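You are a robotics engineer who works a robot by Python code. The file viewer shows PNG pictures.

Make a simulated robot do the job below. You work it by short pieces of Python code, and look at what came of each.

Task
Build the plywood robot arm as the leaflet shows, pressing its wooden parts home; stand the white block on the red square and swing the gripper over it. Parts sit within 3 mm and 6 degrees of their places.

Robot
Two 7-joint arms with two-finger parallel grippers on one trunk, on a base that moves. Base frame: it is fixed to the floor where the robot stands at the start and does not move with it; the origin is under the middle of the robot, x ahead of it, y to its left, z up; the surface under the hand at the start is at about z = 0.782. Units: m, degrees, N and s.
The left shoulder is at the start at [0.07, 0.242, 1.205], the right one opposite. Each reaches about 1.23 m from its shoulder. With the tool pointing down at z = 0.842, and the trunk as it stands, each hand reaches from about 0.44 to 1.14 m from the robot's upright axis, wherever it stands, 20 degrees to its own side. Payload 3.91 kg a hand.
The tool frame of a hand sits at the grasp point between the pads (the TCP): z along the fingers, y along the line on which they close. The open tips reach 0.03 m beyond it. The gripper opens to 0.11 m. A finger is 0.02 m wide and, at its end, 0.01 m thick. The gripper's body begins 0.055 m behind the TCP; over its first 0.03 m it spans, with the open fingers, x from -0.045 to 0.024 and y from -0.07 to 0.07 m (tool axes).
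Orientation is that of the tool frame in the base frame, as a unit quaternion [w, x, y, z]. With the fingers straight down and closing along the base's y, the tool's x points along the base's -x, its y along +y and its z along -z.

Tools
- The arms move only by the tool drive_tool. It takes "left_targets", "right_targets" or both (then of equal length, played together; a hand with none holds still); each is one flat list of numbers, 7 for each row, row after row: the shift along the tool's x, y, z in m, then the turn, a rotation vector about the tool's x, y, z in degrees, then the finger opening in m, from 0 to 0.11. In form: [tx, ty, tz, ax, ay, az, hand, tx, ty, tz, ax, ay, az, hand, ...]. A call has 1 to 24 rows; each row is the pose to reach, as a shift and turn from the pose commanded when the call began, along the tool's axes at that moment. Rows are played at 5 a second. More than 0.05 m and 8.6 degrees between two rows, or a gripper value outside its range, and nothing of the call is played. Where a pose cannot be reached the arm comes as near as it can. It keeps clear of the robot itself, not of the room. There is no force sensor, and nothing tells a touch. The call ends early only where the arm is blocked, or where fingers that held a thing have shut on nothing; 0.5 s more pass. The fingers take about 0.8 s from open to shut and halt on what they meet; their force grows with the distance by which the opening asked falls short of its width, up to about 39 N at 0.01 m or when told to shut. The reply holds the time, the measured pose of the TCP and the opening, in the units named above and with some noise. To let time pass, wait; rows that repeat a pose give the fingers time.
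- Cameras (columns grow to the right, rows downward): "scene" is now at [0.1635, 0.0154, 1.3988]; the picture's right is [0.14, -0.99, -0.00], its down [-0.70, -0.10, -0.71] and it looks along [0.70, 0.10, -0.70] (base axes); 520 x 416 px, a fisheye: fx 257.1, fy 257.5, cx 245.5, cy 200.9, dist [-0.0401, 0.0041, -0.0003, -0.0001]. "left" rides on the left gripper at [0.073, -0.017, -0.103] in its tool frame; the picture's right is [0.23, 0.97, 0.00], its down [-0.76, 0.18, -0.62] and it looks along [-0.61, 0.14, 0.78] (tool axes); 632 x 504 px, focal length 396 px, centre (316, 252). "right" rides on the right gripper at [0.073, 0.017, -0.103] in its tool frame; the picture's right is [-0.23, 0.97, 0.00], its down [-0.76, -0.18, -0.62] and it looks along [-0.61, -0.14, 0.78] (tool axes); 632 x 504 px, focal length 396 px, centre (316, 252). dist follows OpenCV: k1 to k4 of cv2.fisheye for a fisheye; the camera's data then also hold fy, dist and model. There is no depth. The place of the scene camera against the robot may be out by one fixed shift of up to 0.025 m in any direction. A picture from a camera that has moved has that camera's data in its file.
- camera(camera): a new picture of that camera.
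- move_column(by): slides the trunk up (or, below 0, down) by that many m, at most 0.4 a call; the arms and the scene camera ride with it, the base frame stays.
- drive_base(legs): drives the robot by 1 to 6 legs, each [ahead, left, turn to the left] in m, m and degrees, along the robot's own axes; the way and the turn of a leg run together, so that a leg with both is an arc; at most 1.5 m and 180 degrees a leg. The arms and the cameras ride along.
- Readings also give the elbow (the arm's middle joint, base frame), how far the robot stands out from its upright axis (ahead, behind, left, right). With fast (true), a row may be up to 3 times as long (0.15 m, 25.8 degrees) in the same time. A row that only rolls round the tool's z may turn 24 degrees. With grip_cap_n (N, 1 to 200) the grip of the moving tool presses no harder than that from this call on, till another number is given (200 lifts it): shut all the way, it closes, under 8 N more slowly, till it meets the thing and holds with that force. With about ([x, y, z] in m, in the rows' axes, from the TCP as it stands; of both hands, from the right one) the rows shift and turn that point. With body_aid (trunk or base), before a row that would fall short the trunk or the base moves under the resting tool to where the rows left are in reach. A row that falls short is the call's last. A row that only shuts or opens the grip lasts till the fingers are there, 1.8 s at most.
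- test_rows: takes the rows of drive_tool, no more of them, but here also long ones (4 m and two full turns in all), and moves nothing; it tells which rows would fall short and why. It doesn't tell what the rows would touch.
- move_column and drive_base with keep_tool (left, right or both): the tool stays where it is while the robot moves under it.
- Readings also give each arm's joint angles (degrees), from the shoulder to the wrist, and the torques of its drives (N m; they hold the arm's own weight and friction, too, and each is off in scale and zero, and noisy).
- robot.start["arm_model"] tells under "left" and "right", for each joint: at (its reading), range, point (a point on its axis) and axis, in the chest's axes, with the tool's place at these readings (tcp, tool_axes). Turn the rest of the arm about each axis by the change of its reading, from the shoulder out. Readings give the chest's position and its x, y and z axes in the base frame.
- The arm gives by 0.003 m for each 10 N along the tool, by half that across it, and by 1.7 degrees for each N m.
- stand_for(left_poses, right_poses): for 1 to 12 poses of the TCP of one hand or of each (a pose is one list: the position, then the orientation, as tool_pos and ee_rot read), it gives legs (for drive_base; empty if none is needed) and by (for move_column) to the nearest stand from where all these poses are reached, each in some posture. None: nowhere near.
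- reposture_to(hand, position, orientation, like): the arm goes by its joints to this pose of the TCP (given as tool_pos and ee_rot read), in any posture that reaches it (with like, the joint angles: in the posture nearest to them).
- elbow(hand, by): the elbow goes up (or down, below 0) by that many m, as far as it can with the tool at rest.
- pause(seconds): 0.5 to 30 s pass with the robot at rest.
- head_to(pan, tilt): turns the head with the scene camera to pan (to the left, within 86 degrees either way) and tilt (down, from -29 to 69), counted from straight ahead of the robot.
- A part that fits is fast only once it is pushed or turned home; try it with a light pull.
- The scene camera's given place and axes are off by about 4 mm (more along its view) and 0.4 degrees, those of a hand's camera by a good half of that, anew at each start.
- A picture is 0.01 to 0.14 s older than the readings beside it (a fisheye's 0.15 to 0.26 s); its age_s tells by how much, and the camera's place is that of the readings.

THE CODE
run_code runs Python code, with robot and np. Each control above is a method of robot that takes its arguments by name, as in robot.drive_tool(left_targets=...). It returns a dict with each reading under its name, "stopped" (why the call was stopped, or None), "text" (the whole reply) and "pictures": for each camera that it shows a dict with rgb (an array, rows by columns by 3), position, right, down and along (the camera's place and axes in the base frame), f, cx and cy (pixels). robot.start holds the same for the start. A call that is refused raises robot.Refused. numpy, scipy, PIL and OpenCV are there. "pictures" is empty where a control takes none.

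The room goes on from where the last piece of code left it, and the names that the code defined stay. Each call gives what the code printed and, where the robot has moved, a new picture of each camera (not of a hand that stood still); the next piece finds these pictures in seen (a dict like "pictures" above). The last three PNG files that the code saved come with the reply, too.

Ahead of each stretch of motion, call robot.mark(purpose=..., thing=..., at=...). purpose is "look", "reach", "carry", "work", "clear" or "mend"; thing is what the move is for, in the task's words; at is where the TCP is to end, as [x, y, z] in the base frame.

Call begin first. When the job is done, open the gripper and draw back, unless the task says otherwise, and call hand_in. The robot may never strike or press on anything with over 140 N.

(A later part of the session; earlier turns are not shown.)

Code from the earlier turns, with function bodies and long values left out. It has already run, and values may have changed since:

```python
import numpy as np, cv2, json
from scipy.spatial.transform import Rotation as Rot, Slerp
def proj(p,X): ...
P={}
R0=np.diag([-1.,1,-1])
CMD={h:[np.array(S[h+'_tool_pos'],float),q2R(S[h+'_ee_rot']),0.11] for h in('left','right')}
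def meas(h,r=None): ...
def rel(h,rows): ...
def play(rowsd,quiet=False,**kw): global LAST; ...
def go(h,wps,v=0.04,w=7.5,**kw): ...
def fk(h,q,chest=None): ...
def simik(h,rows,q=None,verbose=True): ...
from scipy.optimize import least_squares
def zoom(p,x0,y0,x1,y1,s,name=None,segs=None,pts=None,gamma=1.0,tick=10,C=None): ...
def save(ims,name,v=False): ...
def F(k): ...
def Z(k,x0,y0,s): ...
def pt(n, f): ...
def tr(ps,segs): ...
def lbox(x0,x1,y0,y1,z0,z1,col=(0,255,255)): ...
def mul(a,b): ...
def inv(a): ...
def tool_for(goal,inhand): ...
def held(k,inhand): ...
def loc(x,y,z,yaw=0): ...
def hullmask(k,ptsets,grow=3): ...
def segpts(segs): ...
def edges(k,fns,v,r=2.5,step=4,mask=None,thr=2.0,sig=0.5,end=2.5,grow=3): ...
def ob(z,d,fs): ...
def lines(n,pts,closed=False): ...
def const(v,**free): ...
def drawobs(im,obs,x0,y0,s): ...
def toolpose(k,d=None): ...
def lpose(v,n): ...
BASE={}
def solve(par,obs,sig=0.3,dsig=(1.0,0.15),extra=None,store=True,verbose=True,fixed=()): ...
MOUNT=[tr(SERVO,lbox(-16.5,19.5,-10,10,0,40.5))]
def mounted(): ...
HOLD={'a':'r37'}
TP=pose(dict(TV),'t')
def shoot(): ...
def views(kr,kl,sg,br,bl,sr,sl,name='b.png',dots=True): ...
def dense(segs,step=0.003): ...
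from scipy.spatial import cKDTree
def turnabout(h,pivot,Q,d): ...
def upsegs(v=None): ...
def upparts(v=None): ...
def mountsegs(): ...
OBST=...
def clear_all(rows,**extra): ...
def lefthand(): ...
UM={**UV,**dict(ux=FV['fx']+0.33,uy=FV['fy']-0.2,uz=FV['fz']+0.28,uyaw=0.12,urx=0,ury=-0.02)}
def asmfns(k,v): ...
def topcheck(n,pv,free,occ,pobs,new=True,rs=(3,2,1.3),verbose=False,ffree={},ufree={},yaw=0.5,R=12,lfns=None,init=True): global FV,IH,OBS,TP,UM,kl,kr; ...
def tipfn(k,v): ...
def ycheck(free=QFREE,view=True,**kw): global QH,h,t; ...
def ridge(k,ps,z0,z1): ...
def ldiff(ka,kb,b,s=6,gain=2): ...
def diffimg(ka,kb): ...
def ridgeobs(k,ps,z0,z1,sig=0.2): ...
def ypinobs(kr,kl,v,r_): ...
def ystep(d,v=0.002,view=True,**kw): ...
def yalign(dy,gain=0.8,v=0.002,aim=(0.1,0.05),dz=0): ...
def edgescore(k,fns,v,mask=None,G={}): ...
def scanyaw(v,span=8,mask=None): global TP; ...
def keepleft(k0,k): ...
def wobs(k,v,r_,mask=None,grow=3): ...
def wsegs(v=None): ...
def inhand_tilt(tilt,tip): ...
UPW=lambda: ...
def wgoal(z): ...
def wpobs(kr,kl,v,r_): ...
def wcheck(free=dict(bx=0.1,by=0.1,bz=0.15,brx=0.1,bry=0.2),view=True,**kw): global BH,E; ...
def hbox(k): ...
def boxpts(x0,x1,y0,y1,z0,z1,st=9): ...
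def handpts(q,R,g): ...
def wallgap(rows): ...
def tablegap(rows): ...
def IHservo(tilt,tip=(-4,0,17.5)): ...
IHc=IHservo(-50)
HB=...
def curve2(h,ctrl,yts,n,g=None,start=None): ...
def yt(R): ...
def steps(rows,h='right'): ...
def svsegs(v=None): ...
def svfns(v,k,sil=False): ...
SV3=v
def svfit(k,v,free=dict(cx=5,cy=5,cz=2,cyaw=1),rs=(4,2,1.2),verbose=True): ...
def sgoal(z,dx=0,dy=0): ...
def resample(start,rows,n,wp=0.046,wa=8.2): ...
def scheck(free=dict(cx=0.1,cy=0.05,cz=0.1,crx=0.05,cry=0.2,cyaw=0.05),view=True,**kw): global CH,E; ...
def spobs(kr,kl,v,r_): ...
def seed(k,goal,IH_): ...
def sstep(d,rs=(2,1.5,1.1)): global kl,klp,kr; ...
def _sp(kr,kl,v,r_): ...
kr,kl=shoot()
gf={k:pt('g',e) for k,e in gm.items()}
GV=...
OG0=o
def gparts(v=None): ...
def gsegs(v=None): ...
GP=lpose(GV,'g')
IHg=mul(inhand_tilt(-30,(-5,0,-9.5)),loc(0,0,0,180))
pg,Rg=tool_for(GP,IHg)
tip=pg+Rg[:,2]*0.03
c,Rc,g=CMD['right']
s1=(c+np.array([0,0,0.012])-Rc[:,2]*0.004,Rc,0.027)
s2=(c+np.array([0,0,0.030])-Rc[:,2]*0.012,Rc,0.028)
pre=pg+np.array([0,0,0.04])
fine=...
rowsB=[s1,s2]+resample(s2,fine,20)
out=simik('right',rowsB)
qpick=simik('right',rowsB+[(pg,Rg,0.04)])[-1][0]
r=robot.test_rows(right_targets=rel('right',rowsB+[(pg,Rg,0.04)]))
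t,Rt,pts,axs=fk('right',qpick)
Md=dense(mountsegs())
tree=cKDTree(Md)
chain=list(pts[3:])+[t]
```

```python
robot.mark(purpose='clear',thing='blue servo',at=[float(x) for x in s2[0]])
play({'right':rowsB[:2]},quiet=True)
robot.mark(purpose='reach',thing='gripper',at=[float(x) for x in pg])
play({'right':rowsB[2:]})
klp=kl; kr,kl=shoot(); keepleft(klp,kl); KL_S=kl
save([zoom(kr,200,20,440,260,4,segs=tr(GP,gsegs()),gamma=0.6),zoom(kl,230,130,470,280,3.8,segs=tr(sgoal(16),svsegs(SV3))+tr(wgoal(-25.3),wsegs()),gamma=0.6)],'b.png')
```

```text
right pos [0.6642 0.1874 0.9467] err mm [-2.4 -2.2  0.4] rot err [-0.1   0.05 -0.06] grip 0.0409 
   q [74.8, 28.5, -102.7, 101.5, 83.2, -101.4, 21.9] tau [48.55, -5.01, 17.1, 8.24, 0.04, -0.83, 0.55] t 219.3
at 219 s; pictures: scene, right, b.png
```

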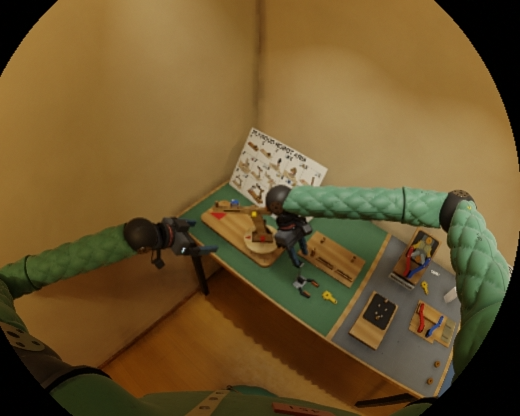

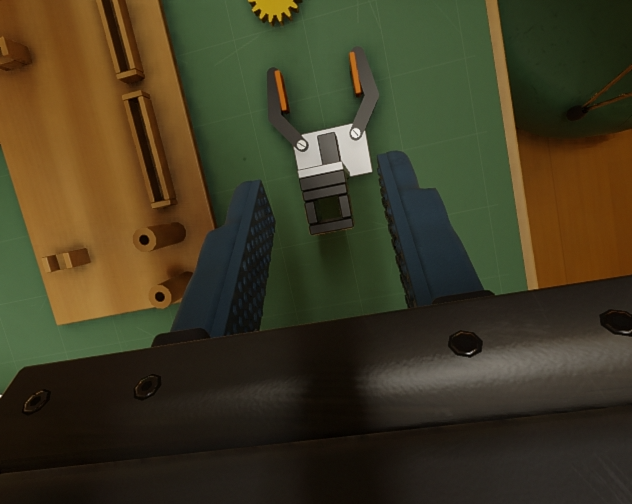

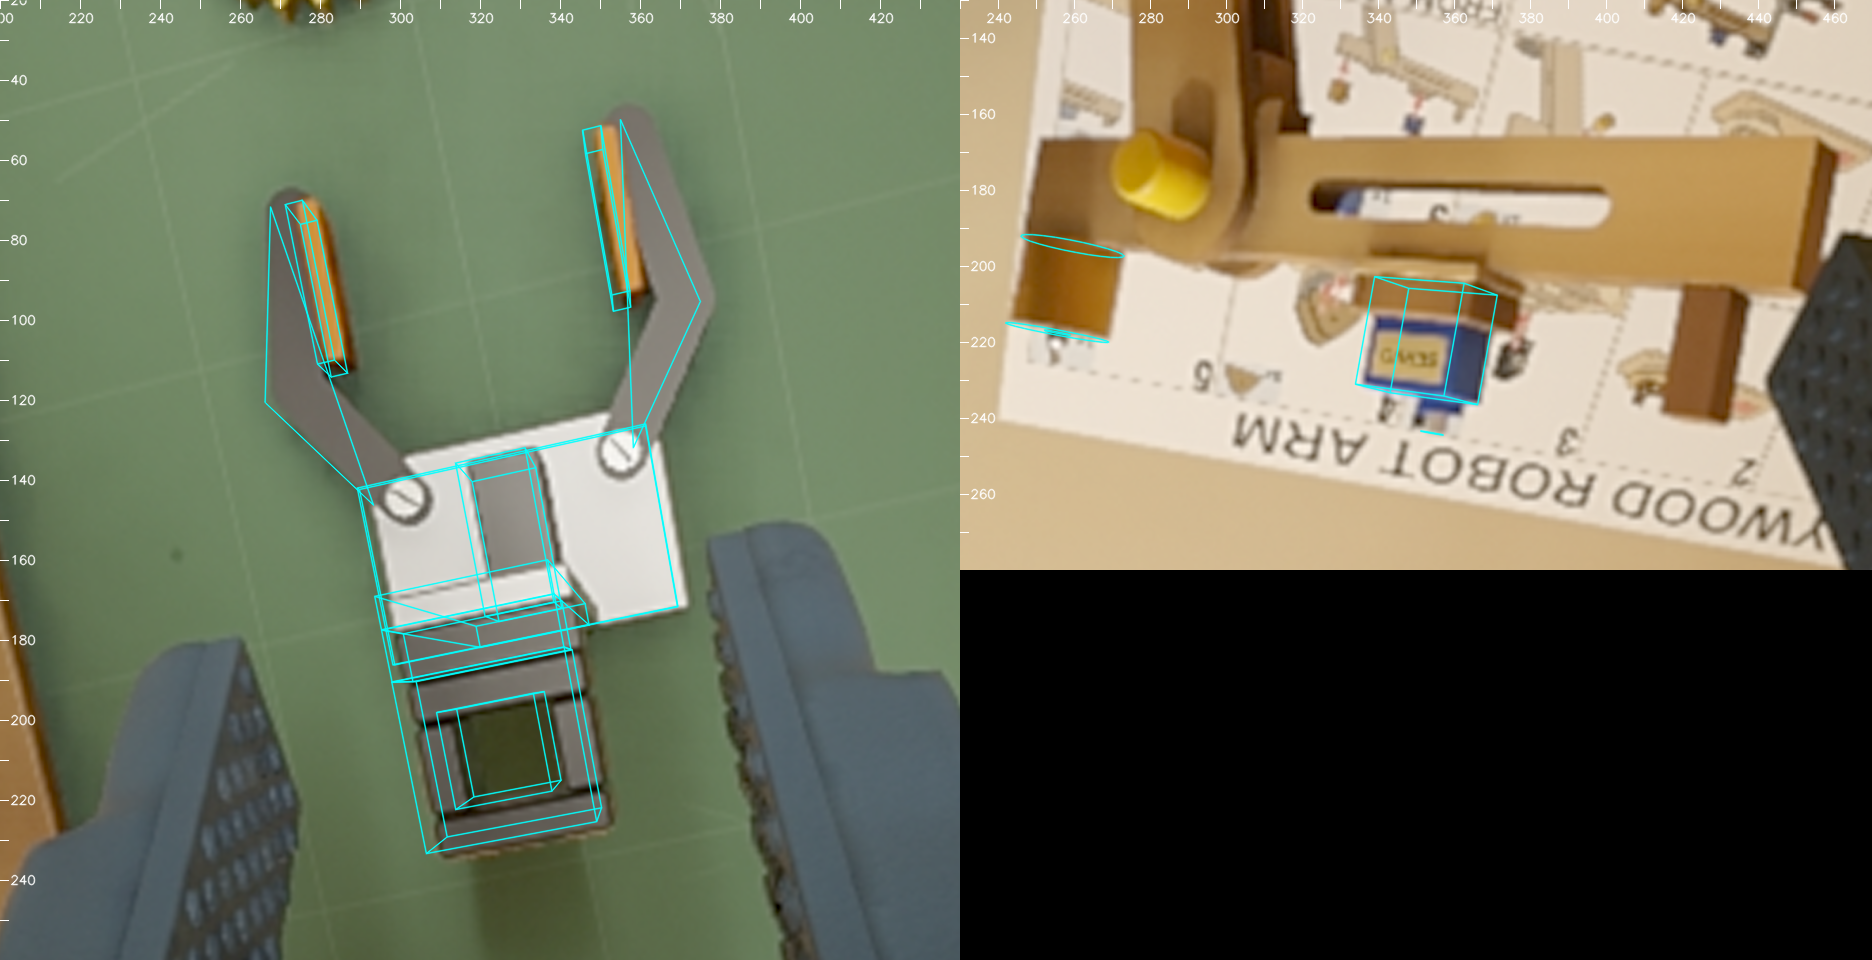

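```python
save([zoom(kr,280,115,390,245,9,gamma=0.55)],'b.png')
```

```text
at 219 s; pictures: b.png
```

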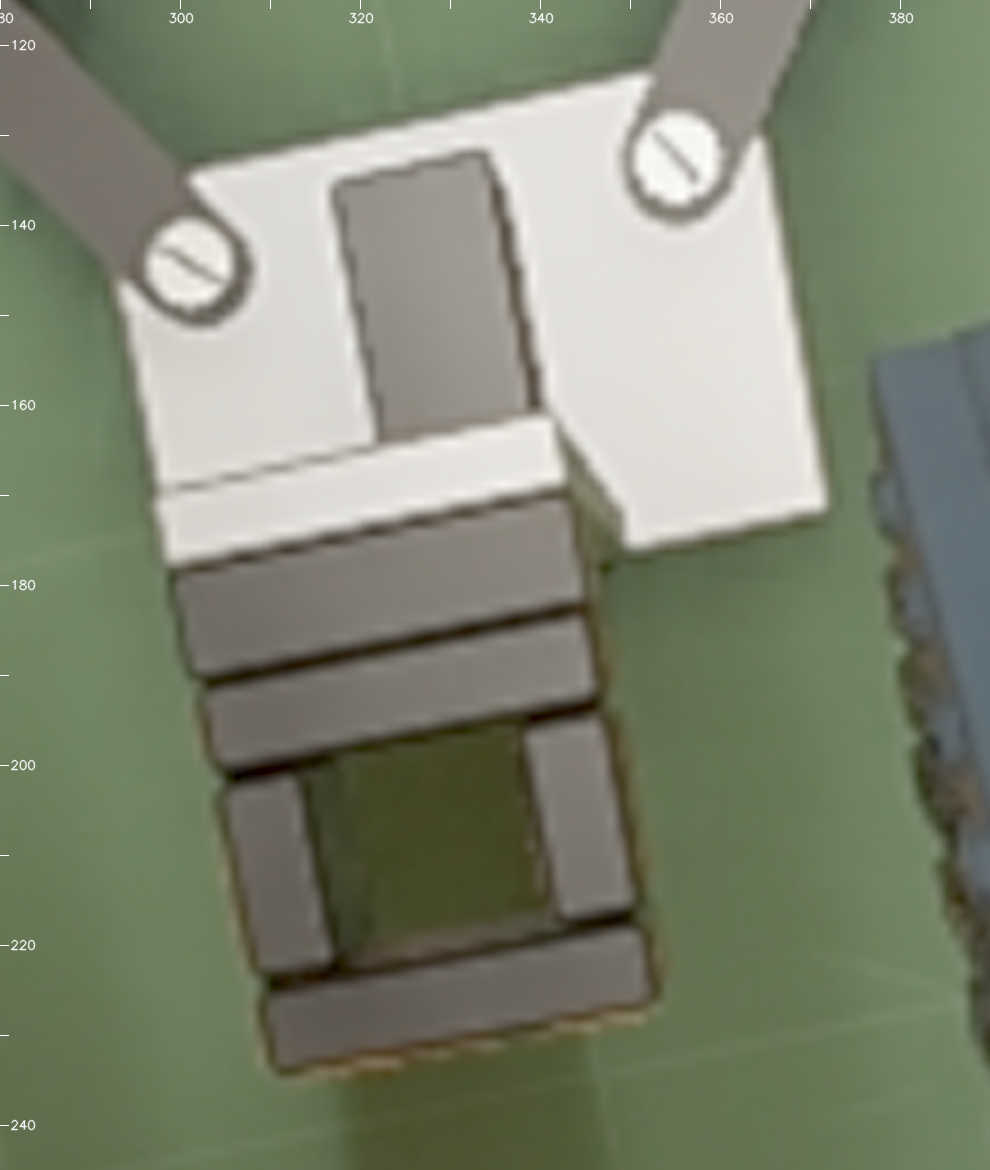

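```python
o1=ob(Z(kr,280,115,9),dict(srt=(272,1083),srtm=(665,1008),h0=(167,568),h1=(153,492),h1m=(553,412),i1=(340,975),i2=(557,930),i3=(517,718),i4=(301,762),bm=(830,508),sp=(189,263),sm=(677,157),v1=(331,185),v2=(487,148)),gf)
o1+=ob(Z(kr,200,20,4),dict(pf=(309,199),pr=(339,362),mf=(607,125),mr=(637,291)),gf)
HOLD.clear()
OG1=[x for x in OG0 if x[3] not in (gf['i2'],gf['i4'])]+o1
GV=solve(const(GV,**{k:20 for k in GV if k!='gbt'},gbt=1),OG1,sig=0.4,extra=lambda v:np.array([(v['gz']-v['gH']-782.5)/0.5]),store=False)
GV=solve(const(GV,gx=5,gy=5,gz=0.3,gyaw=3),o1,sig=0.4,fixed=(kr,))
GP=lpose(GV,'g'); KG0=kr
pg,Rg=tool_for(GP,IHg); print(pg,yt(Rg),(toolpose(kr)[0]-CMD['right'][0])*1000)
bias=(toolpose(kr)[0]-CMD['right'][0])*0.3
go('right',[(pg-bias,Rg,0.034)],v=0.014)
kr,kl=shoot()
GTOP=lines('g',['(g0,gw,0)','(g1,gw,0)','(g1,-gw,0)','(g0,-gw,0)'],True)[2:]+[pt('g','[(-gs,gs,0),(-gs,-gs,0)]'),pt('g','[(-gs,gs,0),(g0,gw,0)]')]
GBASE=[pt('g','[(g0,-gw-2,-gH+gbt),(g0,-gbw,-gH+gbt)]'),pt('g','[(g0,-gbw,-gH+gbt),(42,-gbw,-gH+gbt)]'),pt('g','[(gv1,gvw,-gH+gvz),(gv1,-gvw,-gH+gvz)]'),pt('g','[(gv1,gvw,-gH+gvz),(32,gvw,-gH+gvz)]'),pt('g','circ((gsx,gsy,-gH+gsz),3.3,2,16)'),pt('g','circ((gsx,-gsy,-gH+gsz),3.3,2,16)')]
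save([zoom(kr,230,30,420,260,5,segs=tr(GP,gsegs()),gamma=0.6)],'b.png')
```

```text
gx=668.42±0.62, gy=180.41±0.54, gz=889.85±0.55, gyaw=-74.76±0.12, gs=10.06±0.06, gi=5.38±0.07, gh=19.40±0.14, g0=16.00±0.11, g1=19.76±0.10, gw=10.07±0.08, gH=107.47±0.64, gbt=1.66±0.76, gbw=25.78±0.16, gsx=43.64±0.23, gsy=18.96±0.13, gsz=6.84±0.82, gp0=67.48±0.30, gp1=93.79±0.38, gpy=25.29±0.13, gpz=11.15±0.84, gv1=44.69±0.19, gvw=5.74±0.11, gvz=24.30±0.73, gkx=64.55±0.36, gky=38.13±0.22, gkz=5.63±0.87 | n 76 rms px 0.38
  large: 1 [(57, 'r28', 193.3, 329.2, [0.2, 1.4])]
   r122 [ 0.92 -0.35 -1.22  0.13 -0.08  0.07]
   r14 [-0.82 -0.09  1.99  0.19  0.1   0.1 ]
   r15 [-0.3  -0.85 -0.54  0.04  0.13  0.07]
   r28 [-0.2   0.38  0.05  0.08 -0.07 -0.07]
   r90 [-0.05  0.63  0.52  0.23 -0.11 -0.18]
   r93 [ 0.5   0.22  0.21 -0.06 -0.03 -0.11]
gx=667.29±0.08, gy=180.25±0.06, gz=890.98±0.44, gyaw=-74.97±0.11 | n 18 rms px 0.35
[0.6647 0.1899 0.9075] [105.0298 -30.       0.    ] [-3.3141 -3.3516 -0.5069]
right pos [0.6672 0.1888 0.9088] err mm [ 1.5 -2.1  1.2] rot err [ 0.1  -0.28  0.2 ] grip 0.033 
   q [72.4, 27.5, -103.6, 98.8, 80.5, -99.6, 21.0] tau [48.61, -3.76, 15.69, 9.24, -0.16, -0.73, 0.6] t 220.7
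at 221 s; pictures: scene, right, b.png
```

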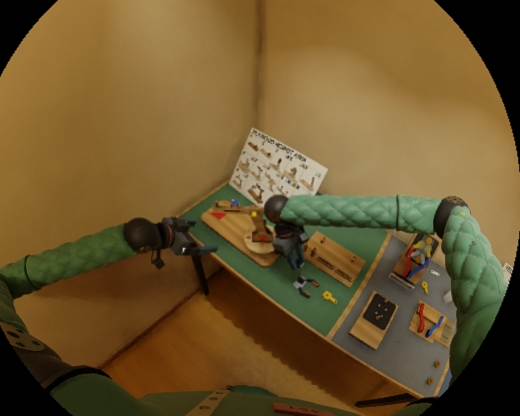

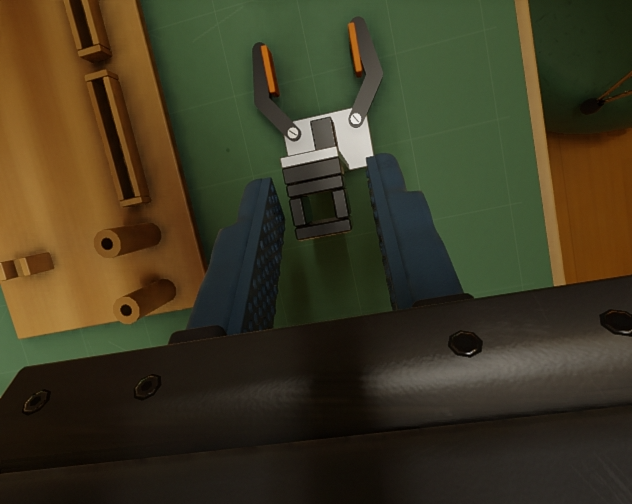

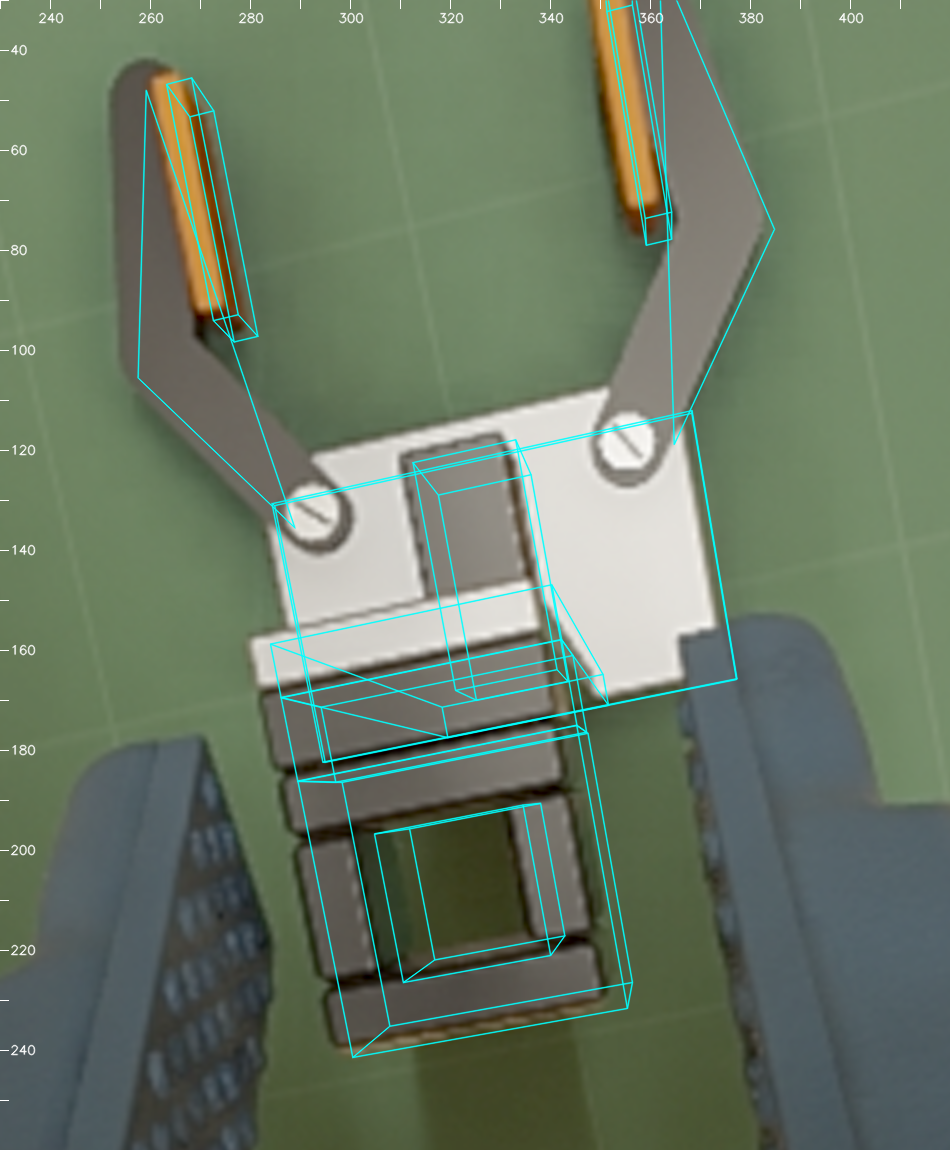

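```python
o2=ob(Z(kr,230,30,5),dict(srt=(333,1054),srtm=(609,1002),h0=(258,688),h1=(248,636),h1m=(531,577),i1=(382,977),i2=(534,948),i3=(507,798),i4=(351,828),sp=(314,511),sm=(626,440),v1=(399,455),v2=(502,433)),gf)
v=solve(const(GV,gx=5,gy=5,gz=3,gyaw=3),o2,sig=0.4,fixed=(kr,))
oe=edges(kr,GTOP+GBASE,dict(v),r=1.5,step=3,thr=8,sig=0.35,grow=2)
v=solve(const(v,gx=5,gy=5,gz=3,gyaw=3),o2+oe,sig=0.5,fixed=(kr,))
tp,tR=toolpose(kr); E=mul(inv(mul((tp,tR@R0),IHg)),lpose(v,'g')); print('part rel wanted',np.round(E[0]*1000,2),np.round(Rot.from_matrix(E[1]).as_rotvec(degrees=True),2))
KG1=kr; OG2=o2+oe; GV1=v
```

```text
gx=668.53±0.08, gy=179.84±0.05, gz=892.62±0.41, gyaw=-74.84±0.14 | n 13 rms px 0.32
gx=668.64±0.04, gy=179.68±0.02, gz=892.54±0.17, gyaw=-74.66±0.07 | n 119 rms px 0.46
  large: 6 [(13, 'r123', 337.9, 147.1, [-1.6]), (51, 'r123', 296.7, 235.0, [1.4]), (55, 'r123', 293.7, 220.2, [1.4]), (57, 'r123', 292.5, 214.3, [1.4]), (60, 'r123', 290.7, 205.5, [1.4]), (65, 'r123', 287.7, 190.7, [1.5])]
part rel wanted [-0.7   1.67  1.23] [-0.28  0.02  0.08]
at 221 s; pictures: none, as the robot has not moved
```

```python
c,Rc,g=CMD['right']; d=GP[1]@np.array([-0.5,1.55,0.6])/1000
play({'right':[(c+d,Rc,0.028),(c+d,Rc,0.0)]},grip_cap_n=200)
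kr,kl=shoot(); KG2=kr
BASE['g']=IHg[1]; HOLD.clear(); HOLD['g']=kr
GH=dict(GV,gx=IHg[0][0]*1000,gy=0.3,gz=IHg[0][2]*1000,gyaw=0.0,grx=0.0,gry=0.0)
GIN=[pt('g','[(-gi,gi,0),(gi,gi,0)]'),pt('g','[(-gi,-gi,0),(gi,-gi,0)]'),pt('g','[(gi,gi,0),(gi,-gi,0)]')]
for r_ in (3,2,1.3):
    oe=edges(kr,GTOP+GBASE+GIN+[pt('g','[(g1,gw,0),(g1,-gw,0)]')],dict(GH),r=r_,step=3,thr=8,sig=0.35,grow=2)
    GH=solve(const(GH,gx=2,gy=0.5,gz=2,gyaw=0.5,grx=0.5,gry=0.5),oe,fixed=(kr,),verbose=r_<1.5)
IH=lpose(GH,'g')
save([drawobs(zoom(kr,230,30,420,260,5,segs=tr(held(kr,IH),gsegs()),gamma=0.6),oe,230,30,5)],'b.png')
```

```text
right pos [0.6662 0.1896 0.9078] err mm [-0.9 -2.2 -0.4] rot err [-0.08 -0.29  0.28] grip 0.0205 
   q [72.5, 27.5, -103.6, 98.7, 80.6, -99.7, 20.9] tau [48.55, -3.82, 16.09, 9.27, -0.02, -0.77, 0.64] t 221.4
gx=0.11±0.13, gy=0.08±0.11, gz=-19.10±0.25, gyaw=0.20±0.15, grx=-0.01±0.07, gry=-0.06±0.04 | n 96 rms px 0.42
at 221 s; pictures: scene, right, b.png
```

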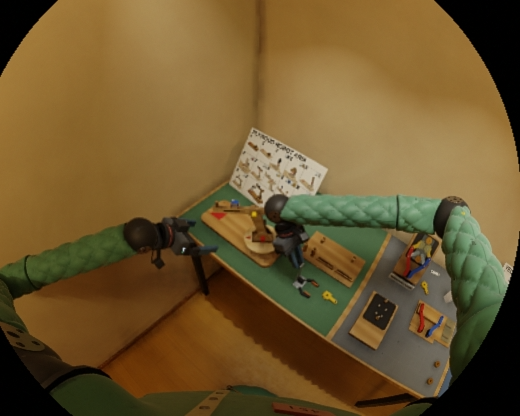

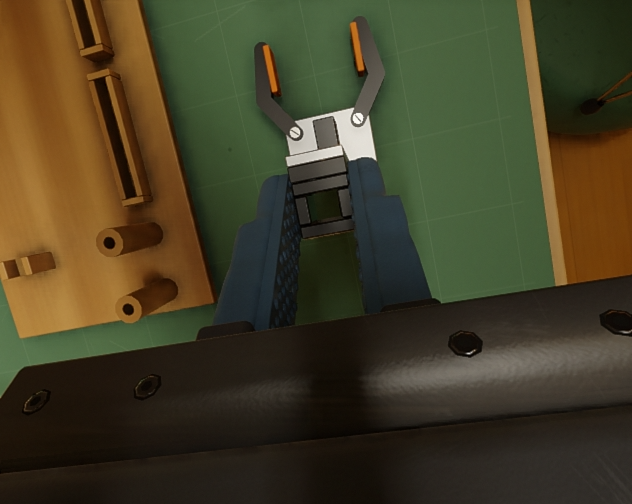

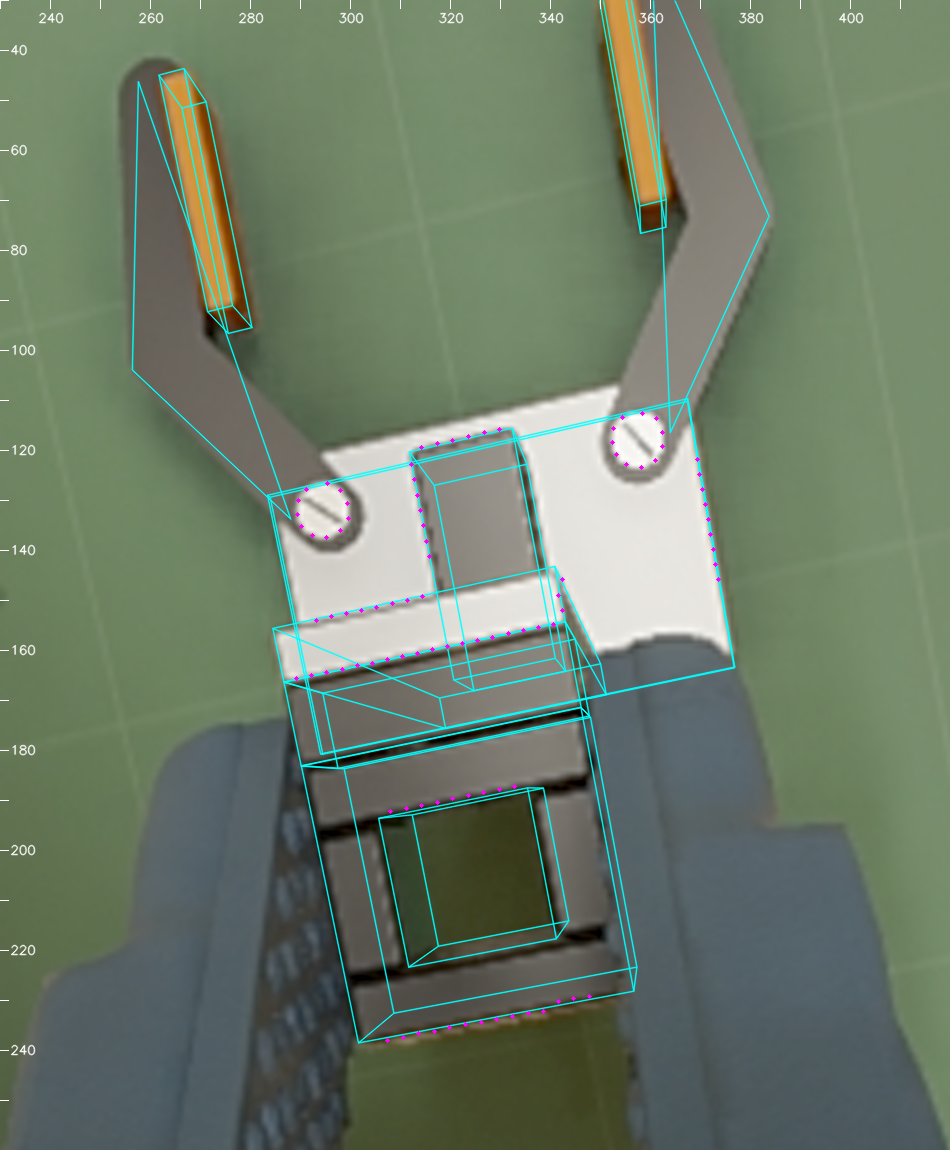

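```python
OBST.pop('gp',None)
def ggoal(z,dx=0,dy=0): return mul(UPW(),loc(UM['tn']+dx,dy,UM['tz_']+z+GV['gh']))
ph,Rh=tool_for(ggoal(12,12),IH); print(ph,yt(Rh))
c,Rc,g=CMD['right']; s0=(c+np.array([0,0,0.012]),Rc,0.0)
XP=dense(tr(loc(0,0,0),gsegs()))[::3]
tM=cKDTree(dense(mountsegs())); tL=cKDTree(handpts(*CMD['left']))
print(len(XP),[ (np.round(segpts(m).min(0)*1000).tolist(),np.round(segpts(m).max(0)*1000).tolist()) for m in MOUNT])
def mkrows(x,n=24,mid=-15):
    return curve2('right',[s0[0]+x[:3],ph+x[3:6],ph],[tuple(yt(Rc)),(36+x[6]*100,mid,0),tuple(yt(Rh))],n,0.0,start=s0)
def evalrows(rows):
    A=[]
    for p,R,g in rows:
        ps=mul((p,R@R0),IH); X=ps[0]+XP@ps[1].T; H=handpts(p,R,0.02)[::7]
        A.append((tM.query(X)[0].min(),tL.query(X)[0].min(),tM.query(H)[0].min(),tL.query(H)[0].min(),X[:,2].min()-0.7825))
    return np.array(A)*1000
def cost(x):
    rows=mkrows(x); A=evalrows(rows); Pp=np.array([s0[0]]+[r[0] for r in rows]); Lg=np.linalg.norm(np.diff(Pp,axis=0),axis=1).sum()
    need=np.minimum(35,12+7*np.arange(len(rows))[::-1]); needz=np.minimum(40,20+8*np.arange(len(rows)))
    return Lg*1000+np.sum(np.maximum(0,need-A[:,0])**2)+np.sum(np.maximum(0,35-A[:,1])**2)+np.sum(np.maximum(0,np.minimum(35,need+12)-A[:,2])**2)+np.sum(np.maximum(0,35-A[:,3])**2)+np.sum(np.maximum(0,needz-A[:,4])**2)+200*x[6]**2
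from scipy.optimize import minimize
import time; t0=time.time()
x0=np.array([-0.05,-0.02,0.15,-0.05,-0.06,0.05,0]); print(cost(x0),time.time()-t0)
r=minimize(cost,x0,method='Nelder-Mead',options=dict(maxfev=500,initial_simplex=np.vstack([x0,x0+np.eye(7)*0.04]))); print(r.x,r.fun,time.time()-t0); XC=r.x
print(np.round(evalrows(mkrows(XC)).T).astype(int))
```

```text
[0.517  0.4532 1.0692] [-34.1209 -29.9581  -0.0098]
237 [([-10.0, -60.0, -11.0], [10.0, -24.0, 29.0]), ([-34.0, -18.0, -11.0], [34.0, -12.0, 46.0]), ([-34.0, 12.0, -11.0], [34.0, 18.0, 46.0]), ([-15.0, -11.0, -12.0], [51.0, 11.0, 155.0]), ([-8.0, -22.0, 10.0], [8.0, 34.0, 26.0]), ([-27.0, -6.0, 125.0], [175.0, 6.0, 151.0]), ([155.0, -5.0, 151.0], [164.0, 5.0, 175.0]), ([84.0, -11.0, 151.0], [115.0, 10.0, 162.0]), ([47.0, -6.0, 118.0], [54.0, 6.0, 125.0]), ([16.0, -6.0, 118.0], [22.0, 5.0, 125.0]), ([-16.0, -4.0, 151.0], [-10.0, 3.0, 176.0]), ([27.0, -15.0, 130.0], [42.0, 27.0, 146.0]), ([-26.0, -13.0, 151.0], [-0.0, 13.0, 173.0]), ([89.0, -6.0, 155.0], [111.0, 6.0, 184.0])]
1448.5227448189517 0.03528618812561035
[-0.0252  0.0207  0.0671 -0.1237  0.0291  0.057  -0.0829] 421.6059505176318 15.397339344024658
[[136 132 125 119 113 101  91  78  68  62  61  63  56  51  48  41  36  35  35  35  33  29  20  12]
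 [254 242 228 212 195 176 154 132 112  96  83  78  76  66  52  43  39  35  36  41  48  57  66  77]
 [ 51  47  44  40  39  35  38  46  57  64  62  58  56  55  49  44  41  41  43  44  42  37  29  20]
 [158 156 154 148 141 137 131 120 106  96  88  84  82  67  56  52  53  52  52  55  60  65  70  78]
 [ 20  28  36  45  54  64  74  84  94 104 113 122 131 139 147 153 159 163 167 169 170 169 167 163]]
at 221 s; pictures: none, as the robot has not moved
```

```python
rowsC=[s0]+mkrows(XC,23); steps(rowsC); print(np.round(evalrows(rowsC).min(0)))
print(meas('left')[0]-CMD['left'][0])
out=simik('right',rowsC); print([round(o[0][5]) for o in out])
r=robot.test_rows(right_targets=rel('right',rowsC)); print(r['text'])
import matplotlib
```

```text
mm [12, 11, 14, 16, 19, 20, 22, 23, 24, 25, 25, 24, 24, 22, 21, 19, 17, 14, 11, 9, 7, 8, 11, 16] deg [0.0, 6.8, 6.7, 6.7, 6.6, 6.5, 6.4, 6.4, 6.3, 6.2, 6.2, 6.1, 6.0, 6.0, 5.9, 5.9, 5.8, 5.8, 5.7, 5.7, 5.7, 5.6, 5.6, 5.5]
[12. 35. 20. 52. 14.]
[-0.0019 -0.0002 -0.0014]
right end q [ 70.  17. -81.  92.  83. -65. 155.] elbow(T) [ 0.7888 -0.2767  1.2302] max elbow v -0.23824752891496584 min elbow z 1.2301701936172553 max err 2.279503113200122e-06
[-100, -100, -99, -98, -97, -96, -95, -94, -92, -91, -90, -88, -87, -85, -84, -82, -80, -78, -76, -74, -72, -70, -68, -65]
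every row is in reach
Traceback (most recent call last):
  File "code216", line 5, in <module>
    import matplotlib
ModuleNotFoundError: No module named 'matplotlib'
at 221 s; pictures: scene
```

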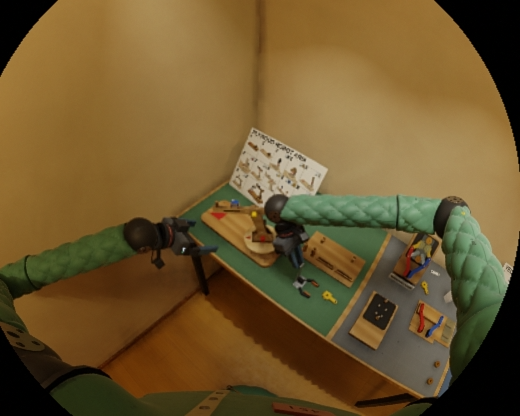

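```python
_mk=mkrows
def mkrows(x,n=24): return _mk(x,n,-30)
r=minimize(cost,XC,method='Nelder-Mead',options=dict(maxfev=400,initial_simplex=np.vstack([XC,XC+np.eye(7)*0.02]))); print(r.x,r.fun); XC=r.x
fine=mkrows(XC,1000); w=np.r_[np.ones(20),0.85,0.6,0.35]; idx=np.round(np.cumsum(w)/w.sum()*1000).astype(int)-1
rowsC=[s0]+[fine[i] for i in idx]; steps(rowsC); print(np.round(evalrows(rowsC).T).astype(int)); print(np.round(evalrows(fine[::10]).min(0)))
r=robot.test_rows(right_targets=rel('right',rowsC)); print(r['text'])
```

```text
[-0.0508 -0.0007  0.0489 -0.0963  0.0272  0.0694  0.0176] 413.6542018212383
mm [12, 11, 14, 17, 19, 21, 23, 24, 25, 26, 26, 25, 24, 23, 21, 19, 16, 13, 10, 8, 8, 9, 8, 6] deg [0.0, 6.2, 6.2, 6.2, 6.1, 6.3, 6.3, 6.3, 6.3, 6.4, 6.4, 6.4, 6.3, 6.4, 6.5, 6.5, 6.5, 6.5, 6.5, 6.5, 6.4, 5.6, 4.0, 2.3]
[[137 139 136 130 125 121 110  96  86  77  72  72  64  57  51  42  37  35  34  33  28  21  15  12]
 [263 252 238 222 204 185 163 139 115  94  79  71  71  60  50  41  37  35  37  45  55  66  73  77]
 [ 52  51  47  41  36  35  35  37  46  58  59  60  58  59  52  46  42  42  43  42  37  30  24  20]
 [159 154 149 144 137 129 125 121 104  92  81  76  81  67  58  57  60  60  61  65  69  73  76  78]
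 [ 14  21  30  40  50  62  74  86  98 111 122 134 144 153 162 169 174 178 179 178 175 170 166 163]]
[14. 35. 22. 56. 14.]
every row is in reach
at 221 s; pictures: scene
```

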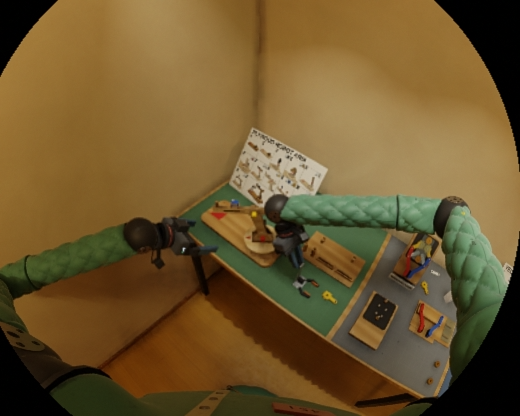

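```python
robot.mark(purpose='carry',thing='gripper',at=[float(x) for x in tool_for(ggoal(-23.3),IH)[0]])
play({'right':rowsC})
kr,kl=shoot(); keepleft(KL_S,kl)
views(kr,kl,tr(held(kr,IH),gsegs())+tr(UPW(),upsegs()),(240,30,410,320),(370,90,560,330),3.5,4.3,dots=False)
save([P[kl]['rgb']],'a.png')
```

```text
right pos [0.5169 0.4543 1.0693] err mm [-0.1  1.1  0.1] rot err [-0.39  0.09  0.16] grip 0.0205 
   q [73.0, 17.6, -85.4, 92.0, 85.6, -62.2, 155.3] tau [53.42, -7.29, 18.99, 9.28, 0.12, 0.18, 0.52] t 226.7
at 227 s; pictures: scene, right, b.png, a.png
```

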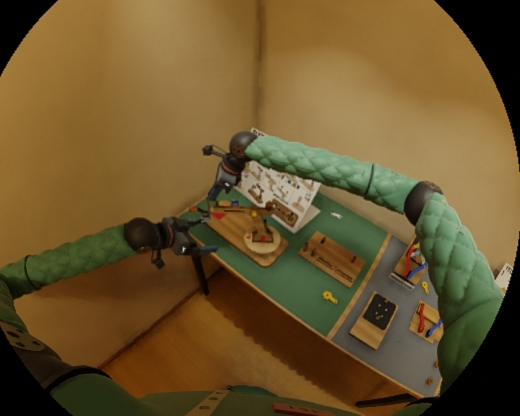

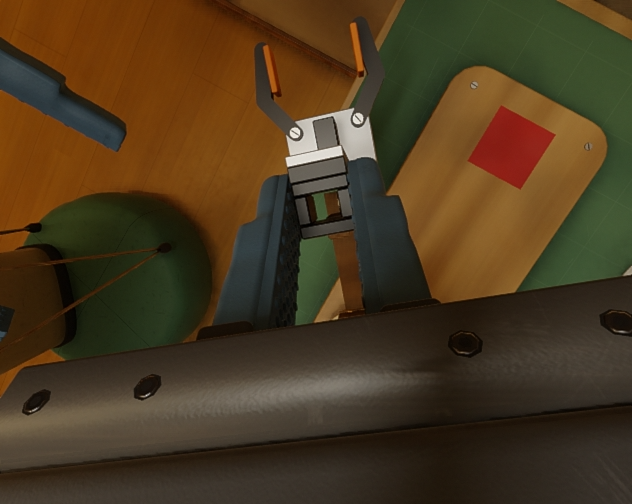

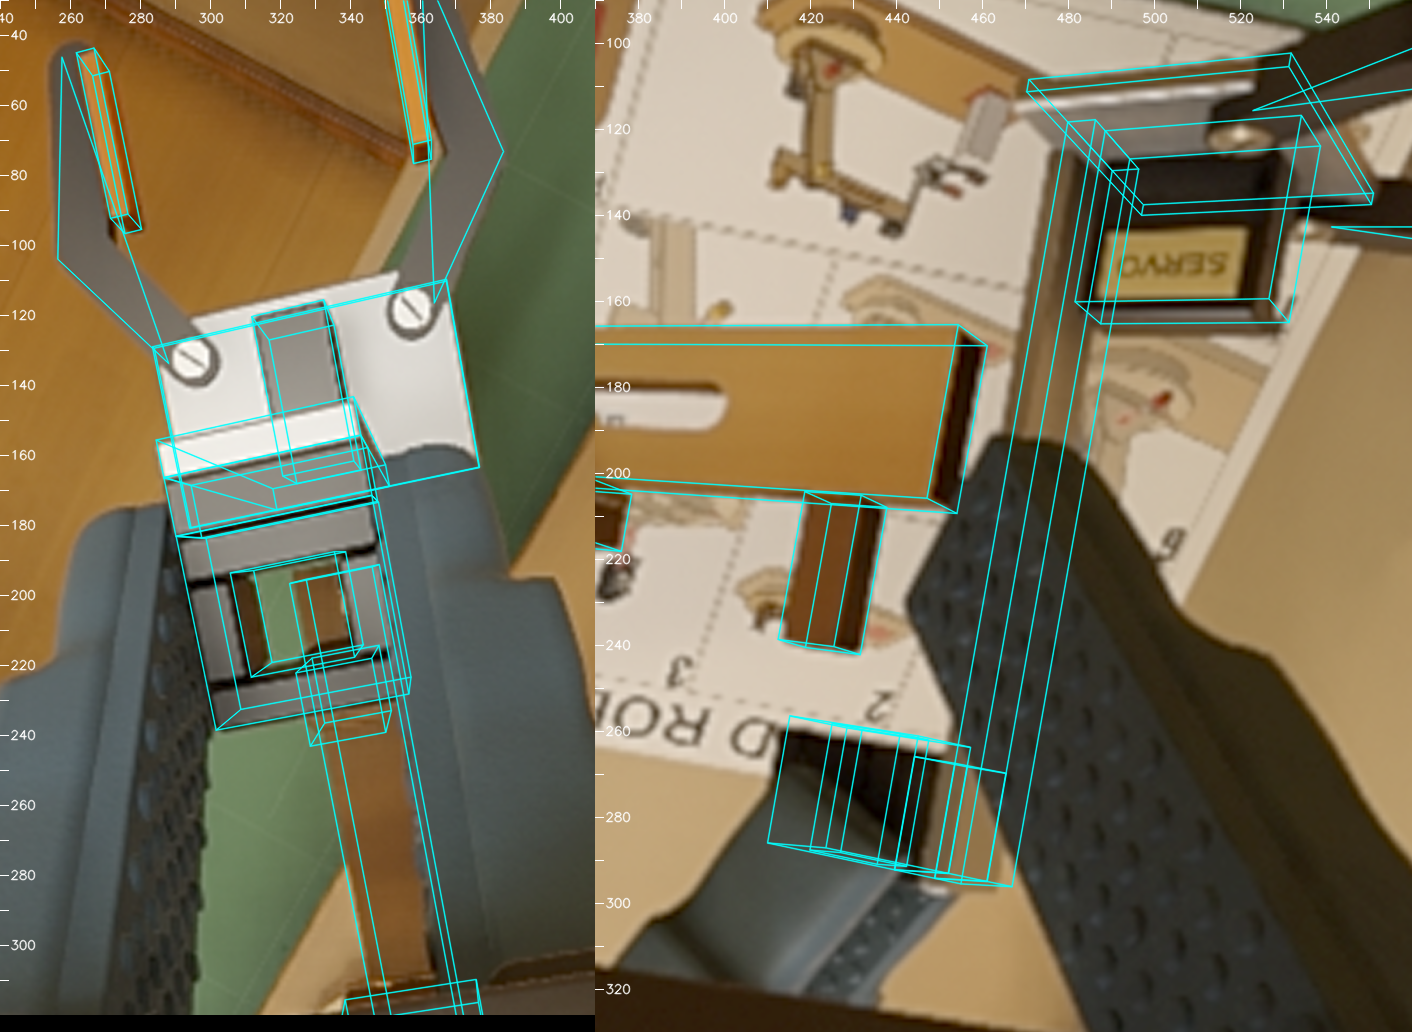

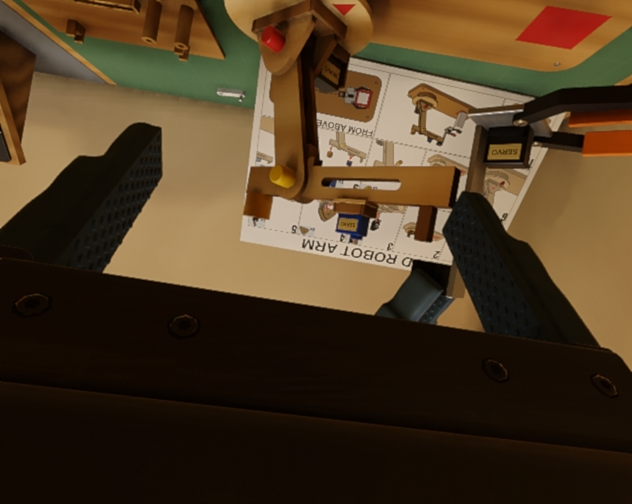

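```python
def gwalls(v=None):
    v=v or GV; s,i,h=v['gs'],v['gi'],v['gh']
    return [lbox(-s,-i,-s,s,-h,0),lbox(i,s,-s,s,-h,0),lbox(-i,i,i,s,-h,0),lbox(-i,i,-s,-i,-h,0)]+gparts(v)[1:5]
GLF=[pt('g','[(-gs,gs,-gh),(gs,gs,-gh)]'),pt('g','[(-gs,gs,-gh),(-gs,gs,-gh+6)]'),pt('g','[(g0,gw,-gH+6),(g0,gw,-gh-3)]'),pt('g','[(g1,-gw,-gH+27),(g1,-gw,0)]'),pt('g','[(g1,gw,0),(g1,-gw,0)]'),
     pt('g','[(g0,gbw,-gH+gbt),(g0,gw+1,-gH+gbt)]'),pt('g','[(g1+4,-gvw,-gH+gvz),(gv1,-gvw,-gH+gvz)]'),pt('g','[(gv1,-gvw,-gH+13),(gv1,-gvw,-gH+gvz)]')]
GRF=GTOP+GBASE+GIN+[pt('g','[(g1,gw,0),(g1,-gw,0)]'),pt('g','[(-gi+1,gi,-gh),(gi-1,gi,-gh)]')]
def gpobs(kr,kl,v,r_):
    o=edges(kr,GRF,dict(v),r=min(r_,1.5),step=3,thr=8,sig=0.35,grow=2)
    return o+edges(kl,GLF,dict(v),r=r_+0.3,step=2,end=1.5,thr=8,sig=0.3,mask=hullmask(kl,[segpts(tr(UPW(),s_)) for s_ in upparts()[:2]],1))
# seed from hand-picked points
zl=Z(kl,370-595/4.3,90,4.3); HOLD.clear(); HOLD['g']=kr
os_=ob(zl,dict(bp=(1018,112),v2=(1277,333),srb=(780,728),h1m=(1000,895)),gf)
def res(d):
    v=dict(GH); v['_d_'+kr]=np.r_[d,0,0,0]
    return np.r_[np.concatenate([proj(F(kl),o[3](dict(v)))[0]-o[1:3] for o in os_]),d/3]
d=least_squares(res,np.zeros(3)).x; print(d,res(d)); P[kr]['delta']=np.r_[d,0,0,0]
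def gcheck(free=dict(gx=0.1,gy=0.05,gz=0.1,grx=0.05,gry=0.1,gyaw=0.05),view=True,**kw):
    global GH,E
    GH=topcheck('g',GH,free,gwalls(),gpobs,**kw); E=mul(inv(mul(UPW(),loc(UM['tn'],0,UM['tz_']))),mul(held(kr,IH),loc(0,0,-GH['gh']))); print('socket mouth rel tenon top',np.round(E[0]*1000,2),'rot',np.round(Rot.from_matrix(E[1]).as_rotvec(degrees=True),2))
    if view: views(kr,kl,tr(held(kr,IH),gsegs(GH))+tr(UPW(),upsegs()),(275,140,385,320),(385,90,545,305),6,5)
gcheck(free=dict(gx=0.5,gy=0.2,gz=1,grx=0.2,gry=0.3,gyaw=0.2,gh=0.3,gH=0.5,gvz=0.5,gbt=0.5),new=False,init=False,verbose=True,rs=(3,2,1.5,1.2))
```

```text
[ 1.6869 -0.0298  1.8018] [-0.548  -0.8938 -0.1363  0.893   0.3255 -0.3856  0.4934  0.2844  0.5623 -0.0099  0.6006]
tyaw=145.72±0.08, gx=0.69±0.09, gy=-0.03±0.04, gz=-20.19±0.18, gyaw=0.06±0.11, gh=19.29±0.12, gH=107.52±0.29, gbt=1.63±0.30, gvz=24.98±0.29, grx=0.04±0.05, gry=-0.03±0.04 | n 416 rms px 0.29
  large: 1 [(305, 'r125', 341.9, 214.8, [1.3])]
   l125 [-0.66  0.59  0.86  0.01  0.08  0.  ]
   r125 [ 0.74  0.08  2.76 -0.2  -0.24  0.07]
tyaw 145.72 in hand [  0.69  -0.03 -20.19   0.06   0.04  -0.03] [ 0.74  0.08  2.76 -0.2  -0.24  0.07]
socket mouth rel tenon top [11.11  1.07 13.21] rot [0.37 0.51 0.19]
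at 227 s; pictures: b.png
```

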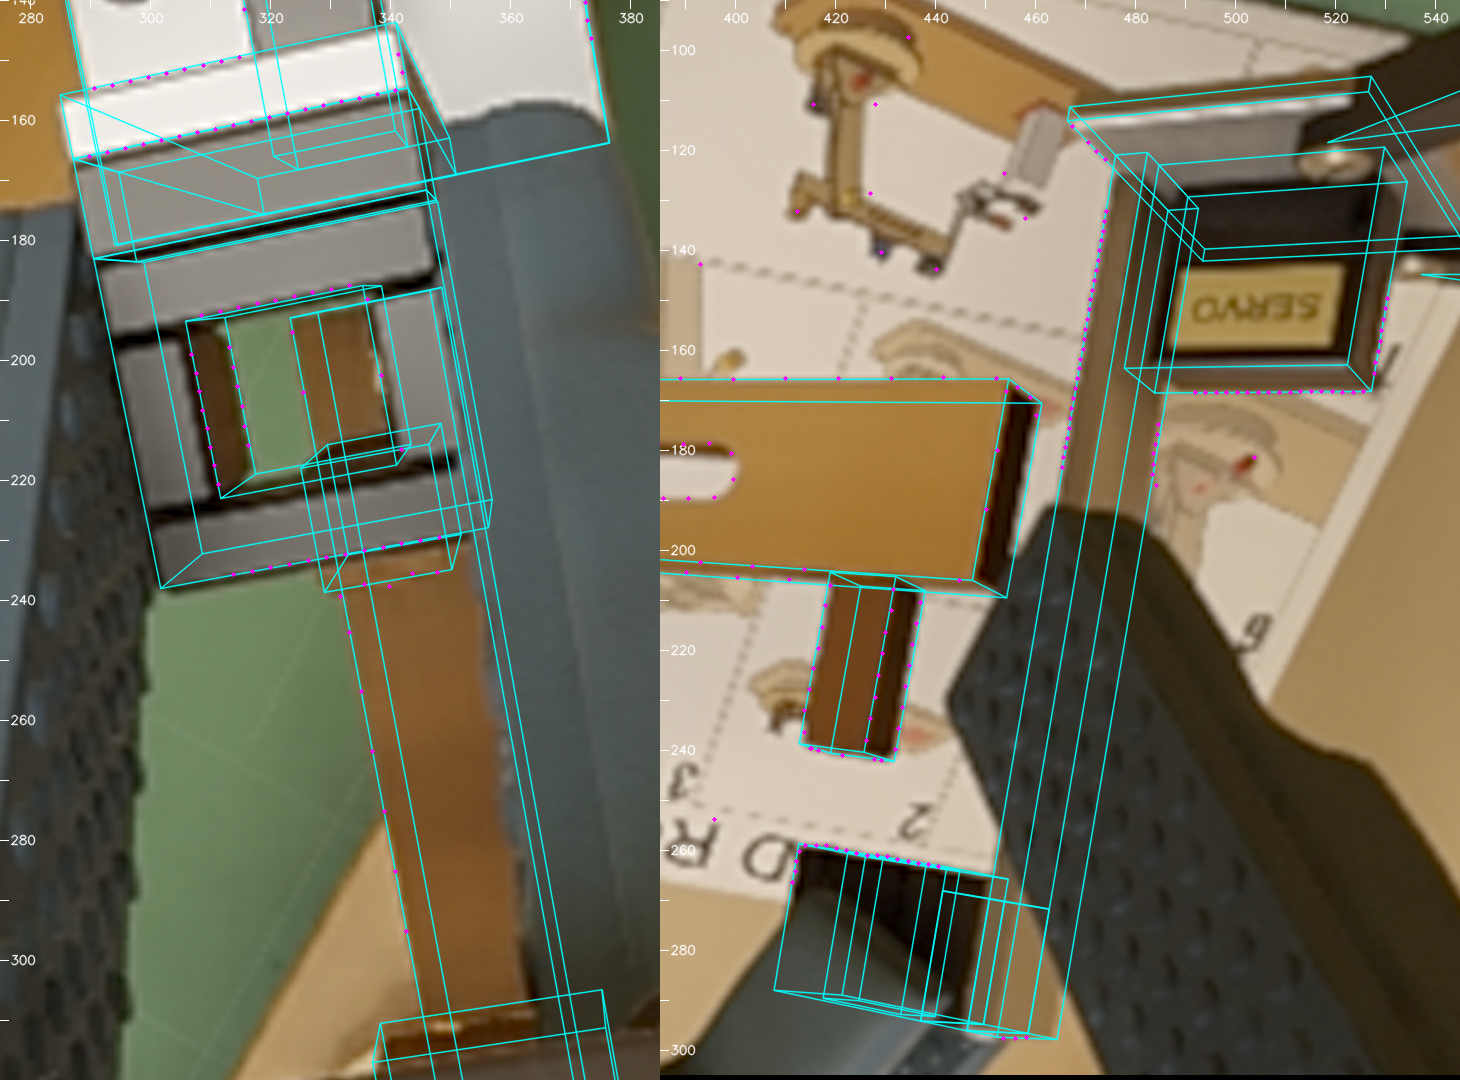

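```python
def tenon(): return mul(UPW(),loc(UM['tn'],0,UM['tz_']))
def gstep(ds,rot=(0,0,0),rs=(3,2,1.5,1.2),**kw):
    global kr,kl,klp
    Eprev=E; klp=kl; c,Rc,g=CMD['right']; piv=mul(held(kr,IH),loc(0,0,-GH['gh']))[0]+(c-toolpose(kr)[0])
    Ql=Rot.from_rotvec(np.radians(rot)).as_matrix(); Q=TP[1]@Ql@TP[1].T
    go('right',[turnabout('right',piv,Q,d) for d in ds],v=0.004); d=ds[-1]
    kr,kl=shoot(); keepleft(klp,kl)
    seed(kr,mul(mul(tenon(),(Eprev[0]+np.array(d[:3])/1000,Ql@Eprev[1])),loc(0,0,GH['gh'])),IH)
    gcheck(new=False,init=False,rs=rs,**kw)
gstep([(-9.0,-1.05,-9.0)],rot=(-0.35,-0.55,-0.15),verbose=True)
```

```text
right pos [0.5259 0.4482 1.0592] err mm [ 0.7 -0.4 -0.9] rot err [-0.36 -0.1   0.26] grip 0.0205 
   q [72.2, 18.6, -85.4, 92.4, 85.1, -61.4, 154.4] tau [52.35, -6.87, 18.78, 9.47, -0.04, 0.21, 0.56] t 227.8
tyaw=145.86±0.08, gx=0.70±0.05, gy=-0.10±0.04, gz=-20.21±0.08, gyaw=0.02±0.05, grx=0.02±0.03, gry=-0.04±0.03 | n 404 rms px 0.31
  large: 1 [(31, 'r126', 547.2, 119.8, [1.3])]
   l126 [-0.39  0.43  0.79  0.04  0.08  0.03]
   r126 [-0.32  1.02  3.48 -0.33 -0.12  0.01]
tyaw 145.86 in hand [  0.7   -0.1  -20.21   0.02   0.02  -0.04] [-0.32  1.02  3.48 -0.33 -0.12  0.01]
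socket mouth rel tenon top [2.62 0.15 4.19] rot [ 0.03  0.11 -0.08]
at 228 s; pictures: scene, right, b.png
```

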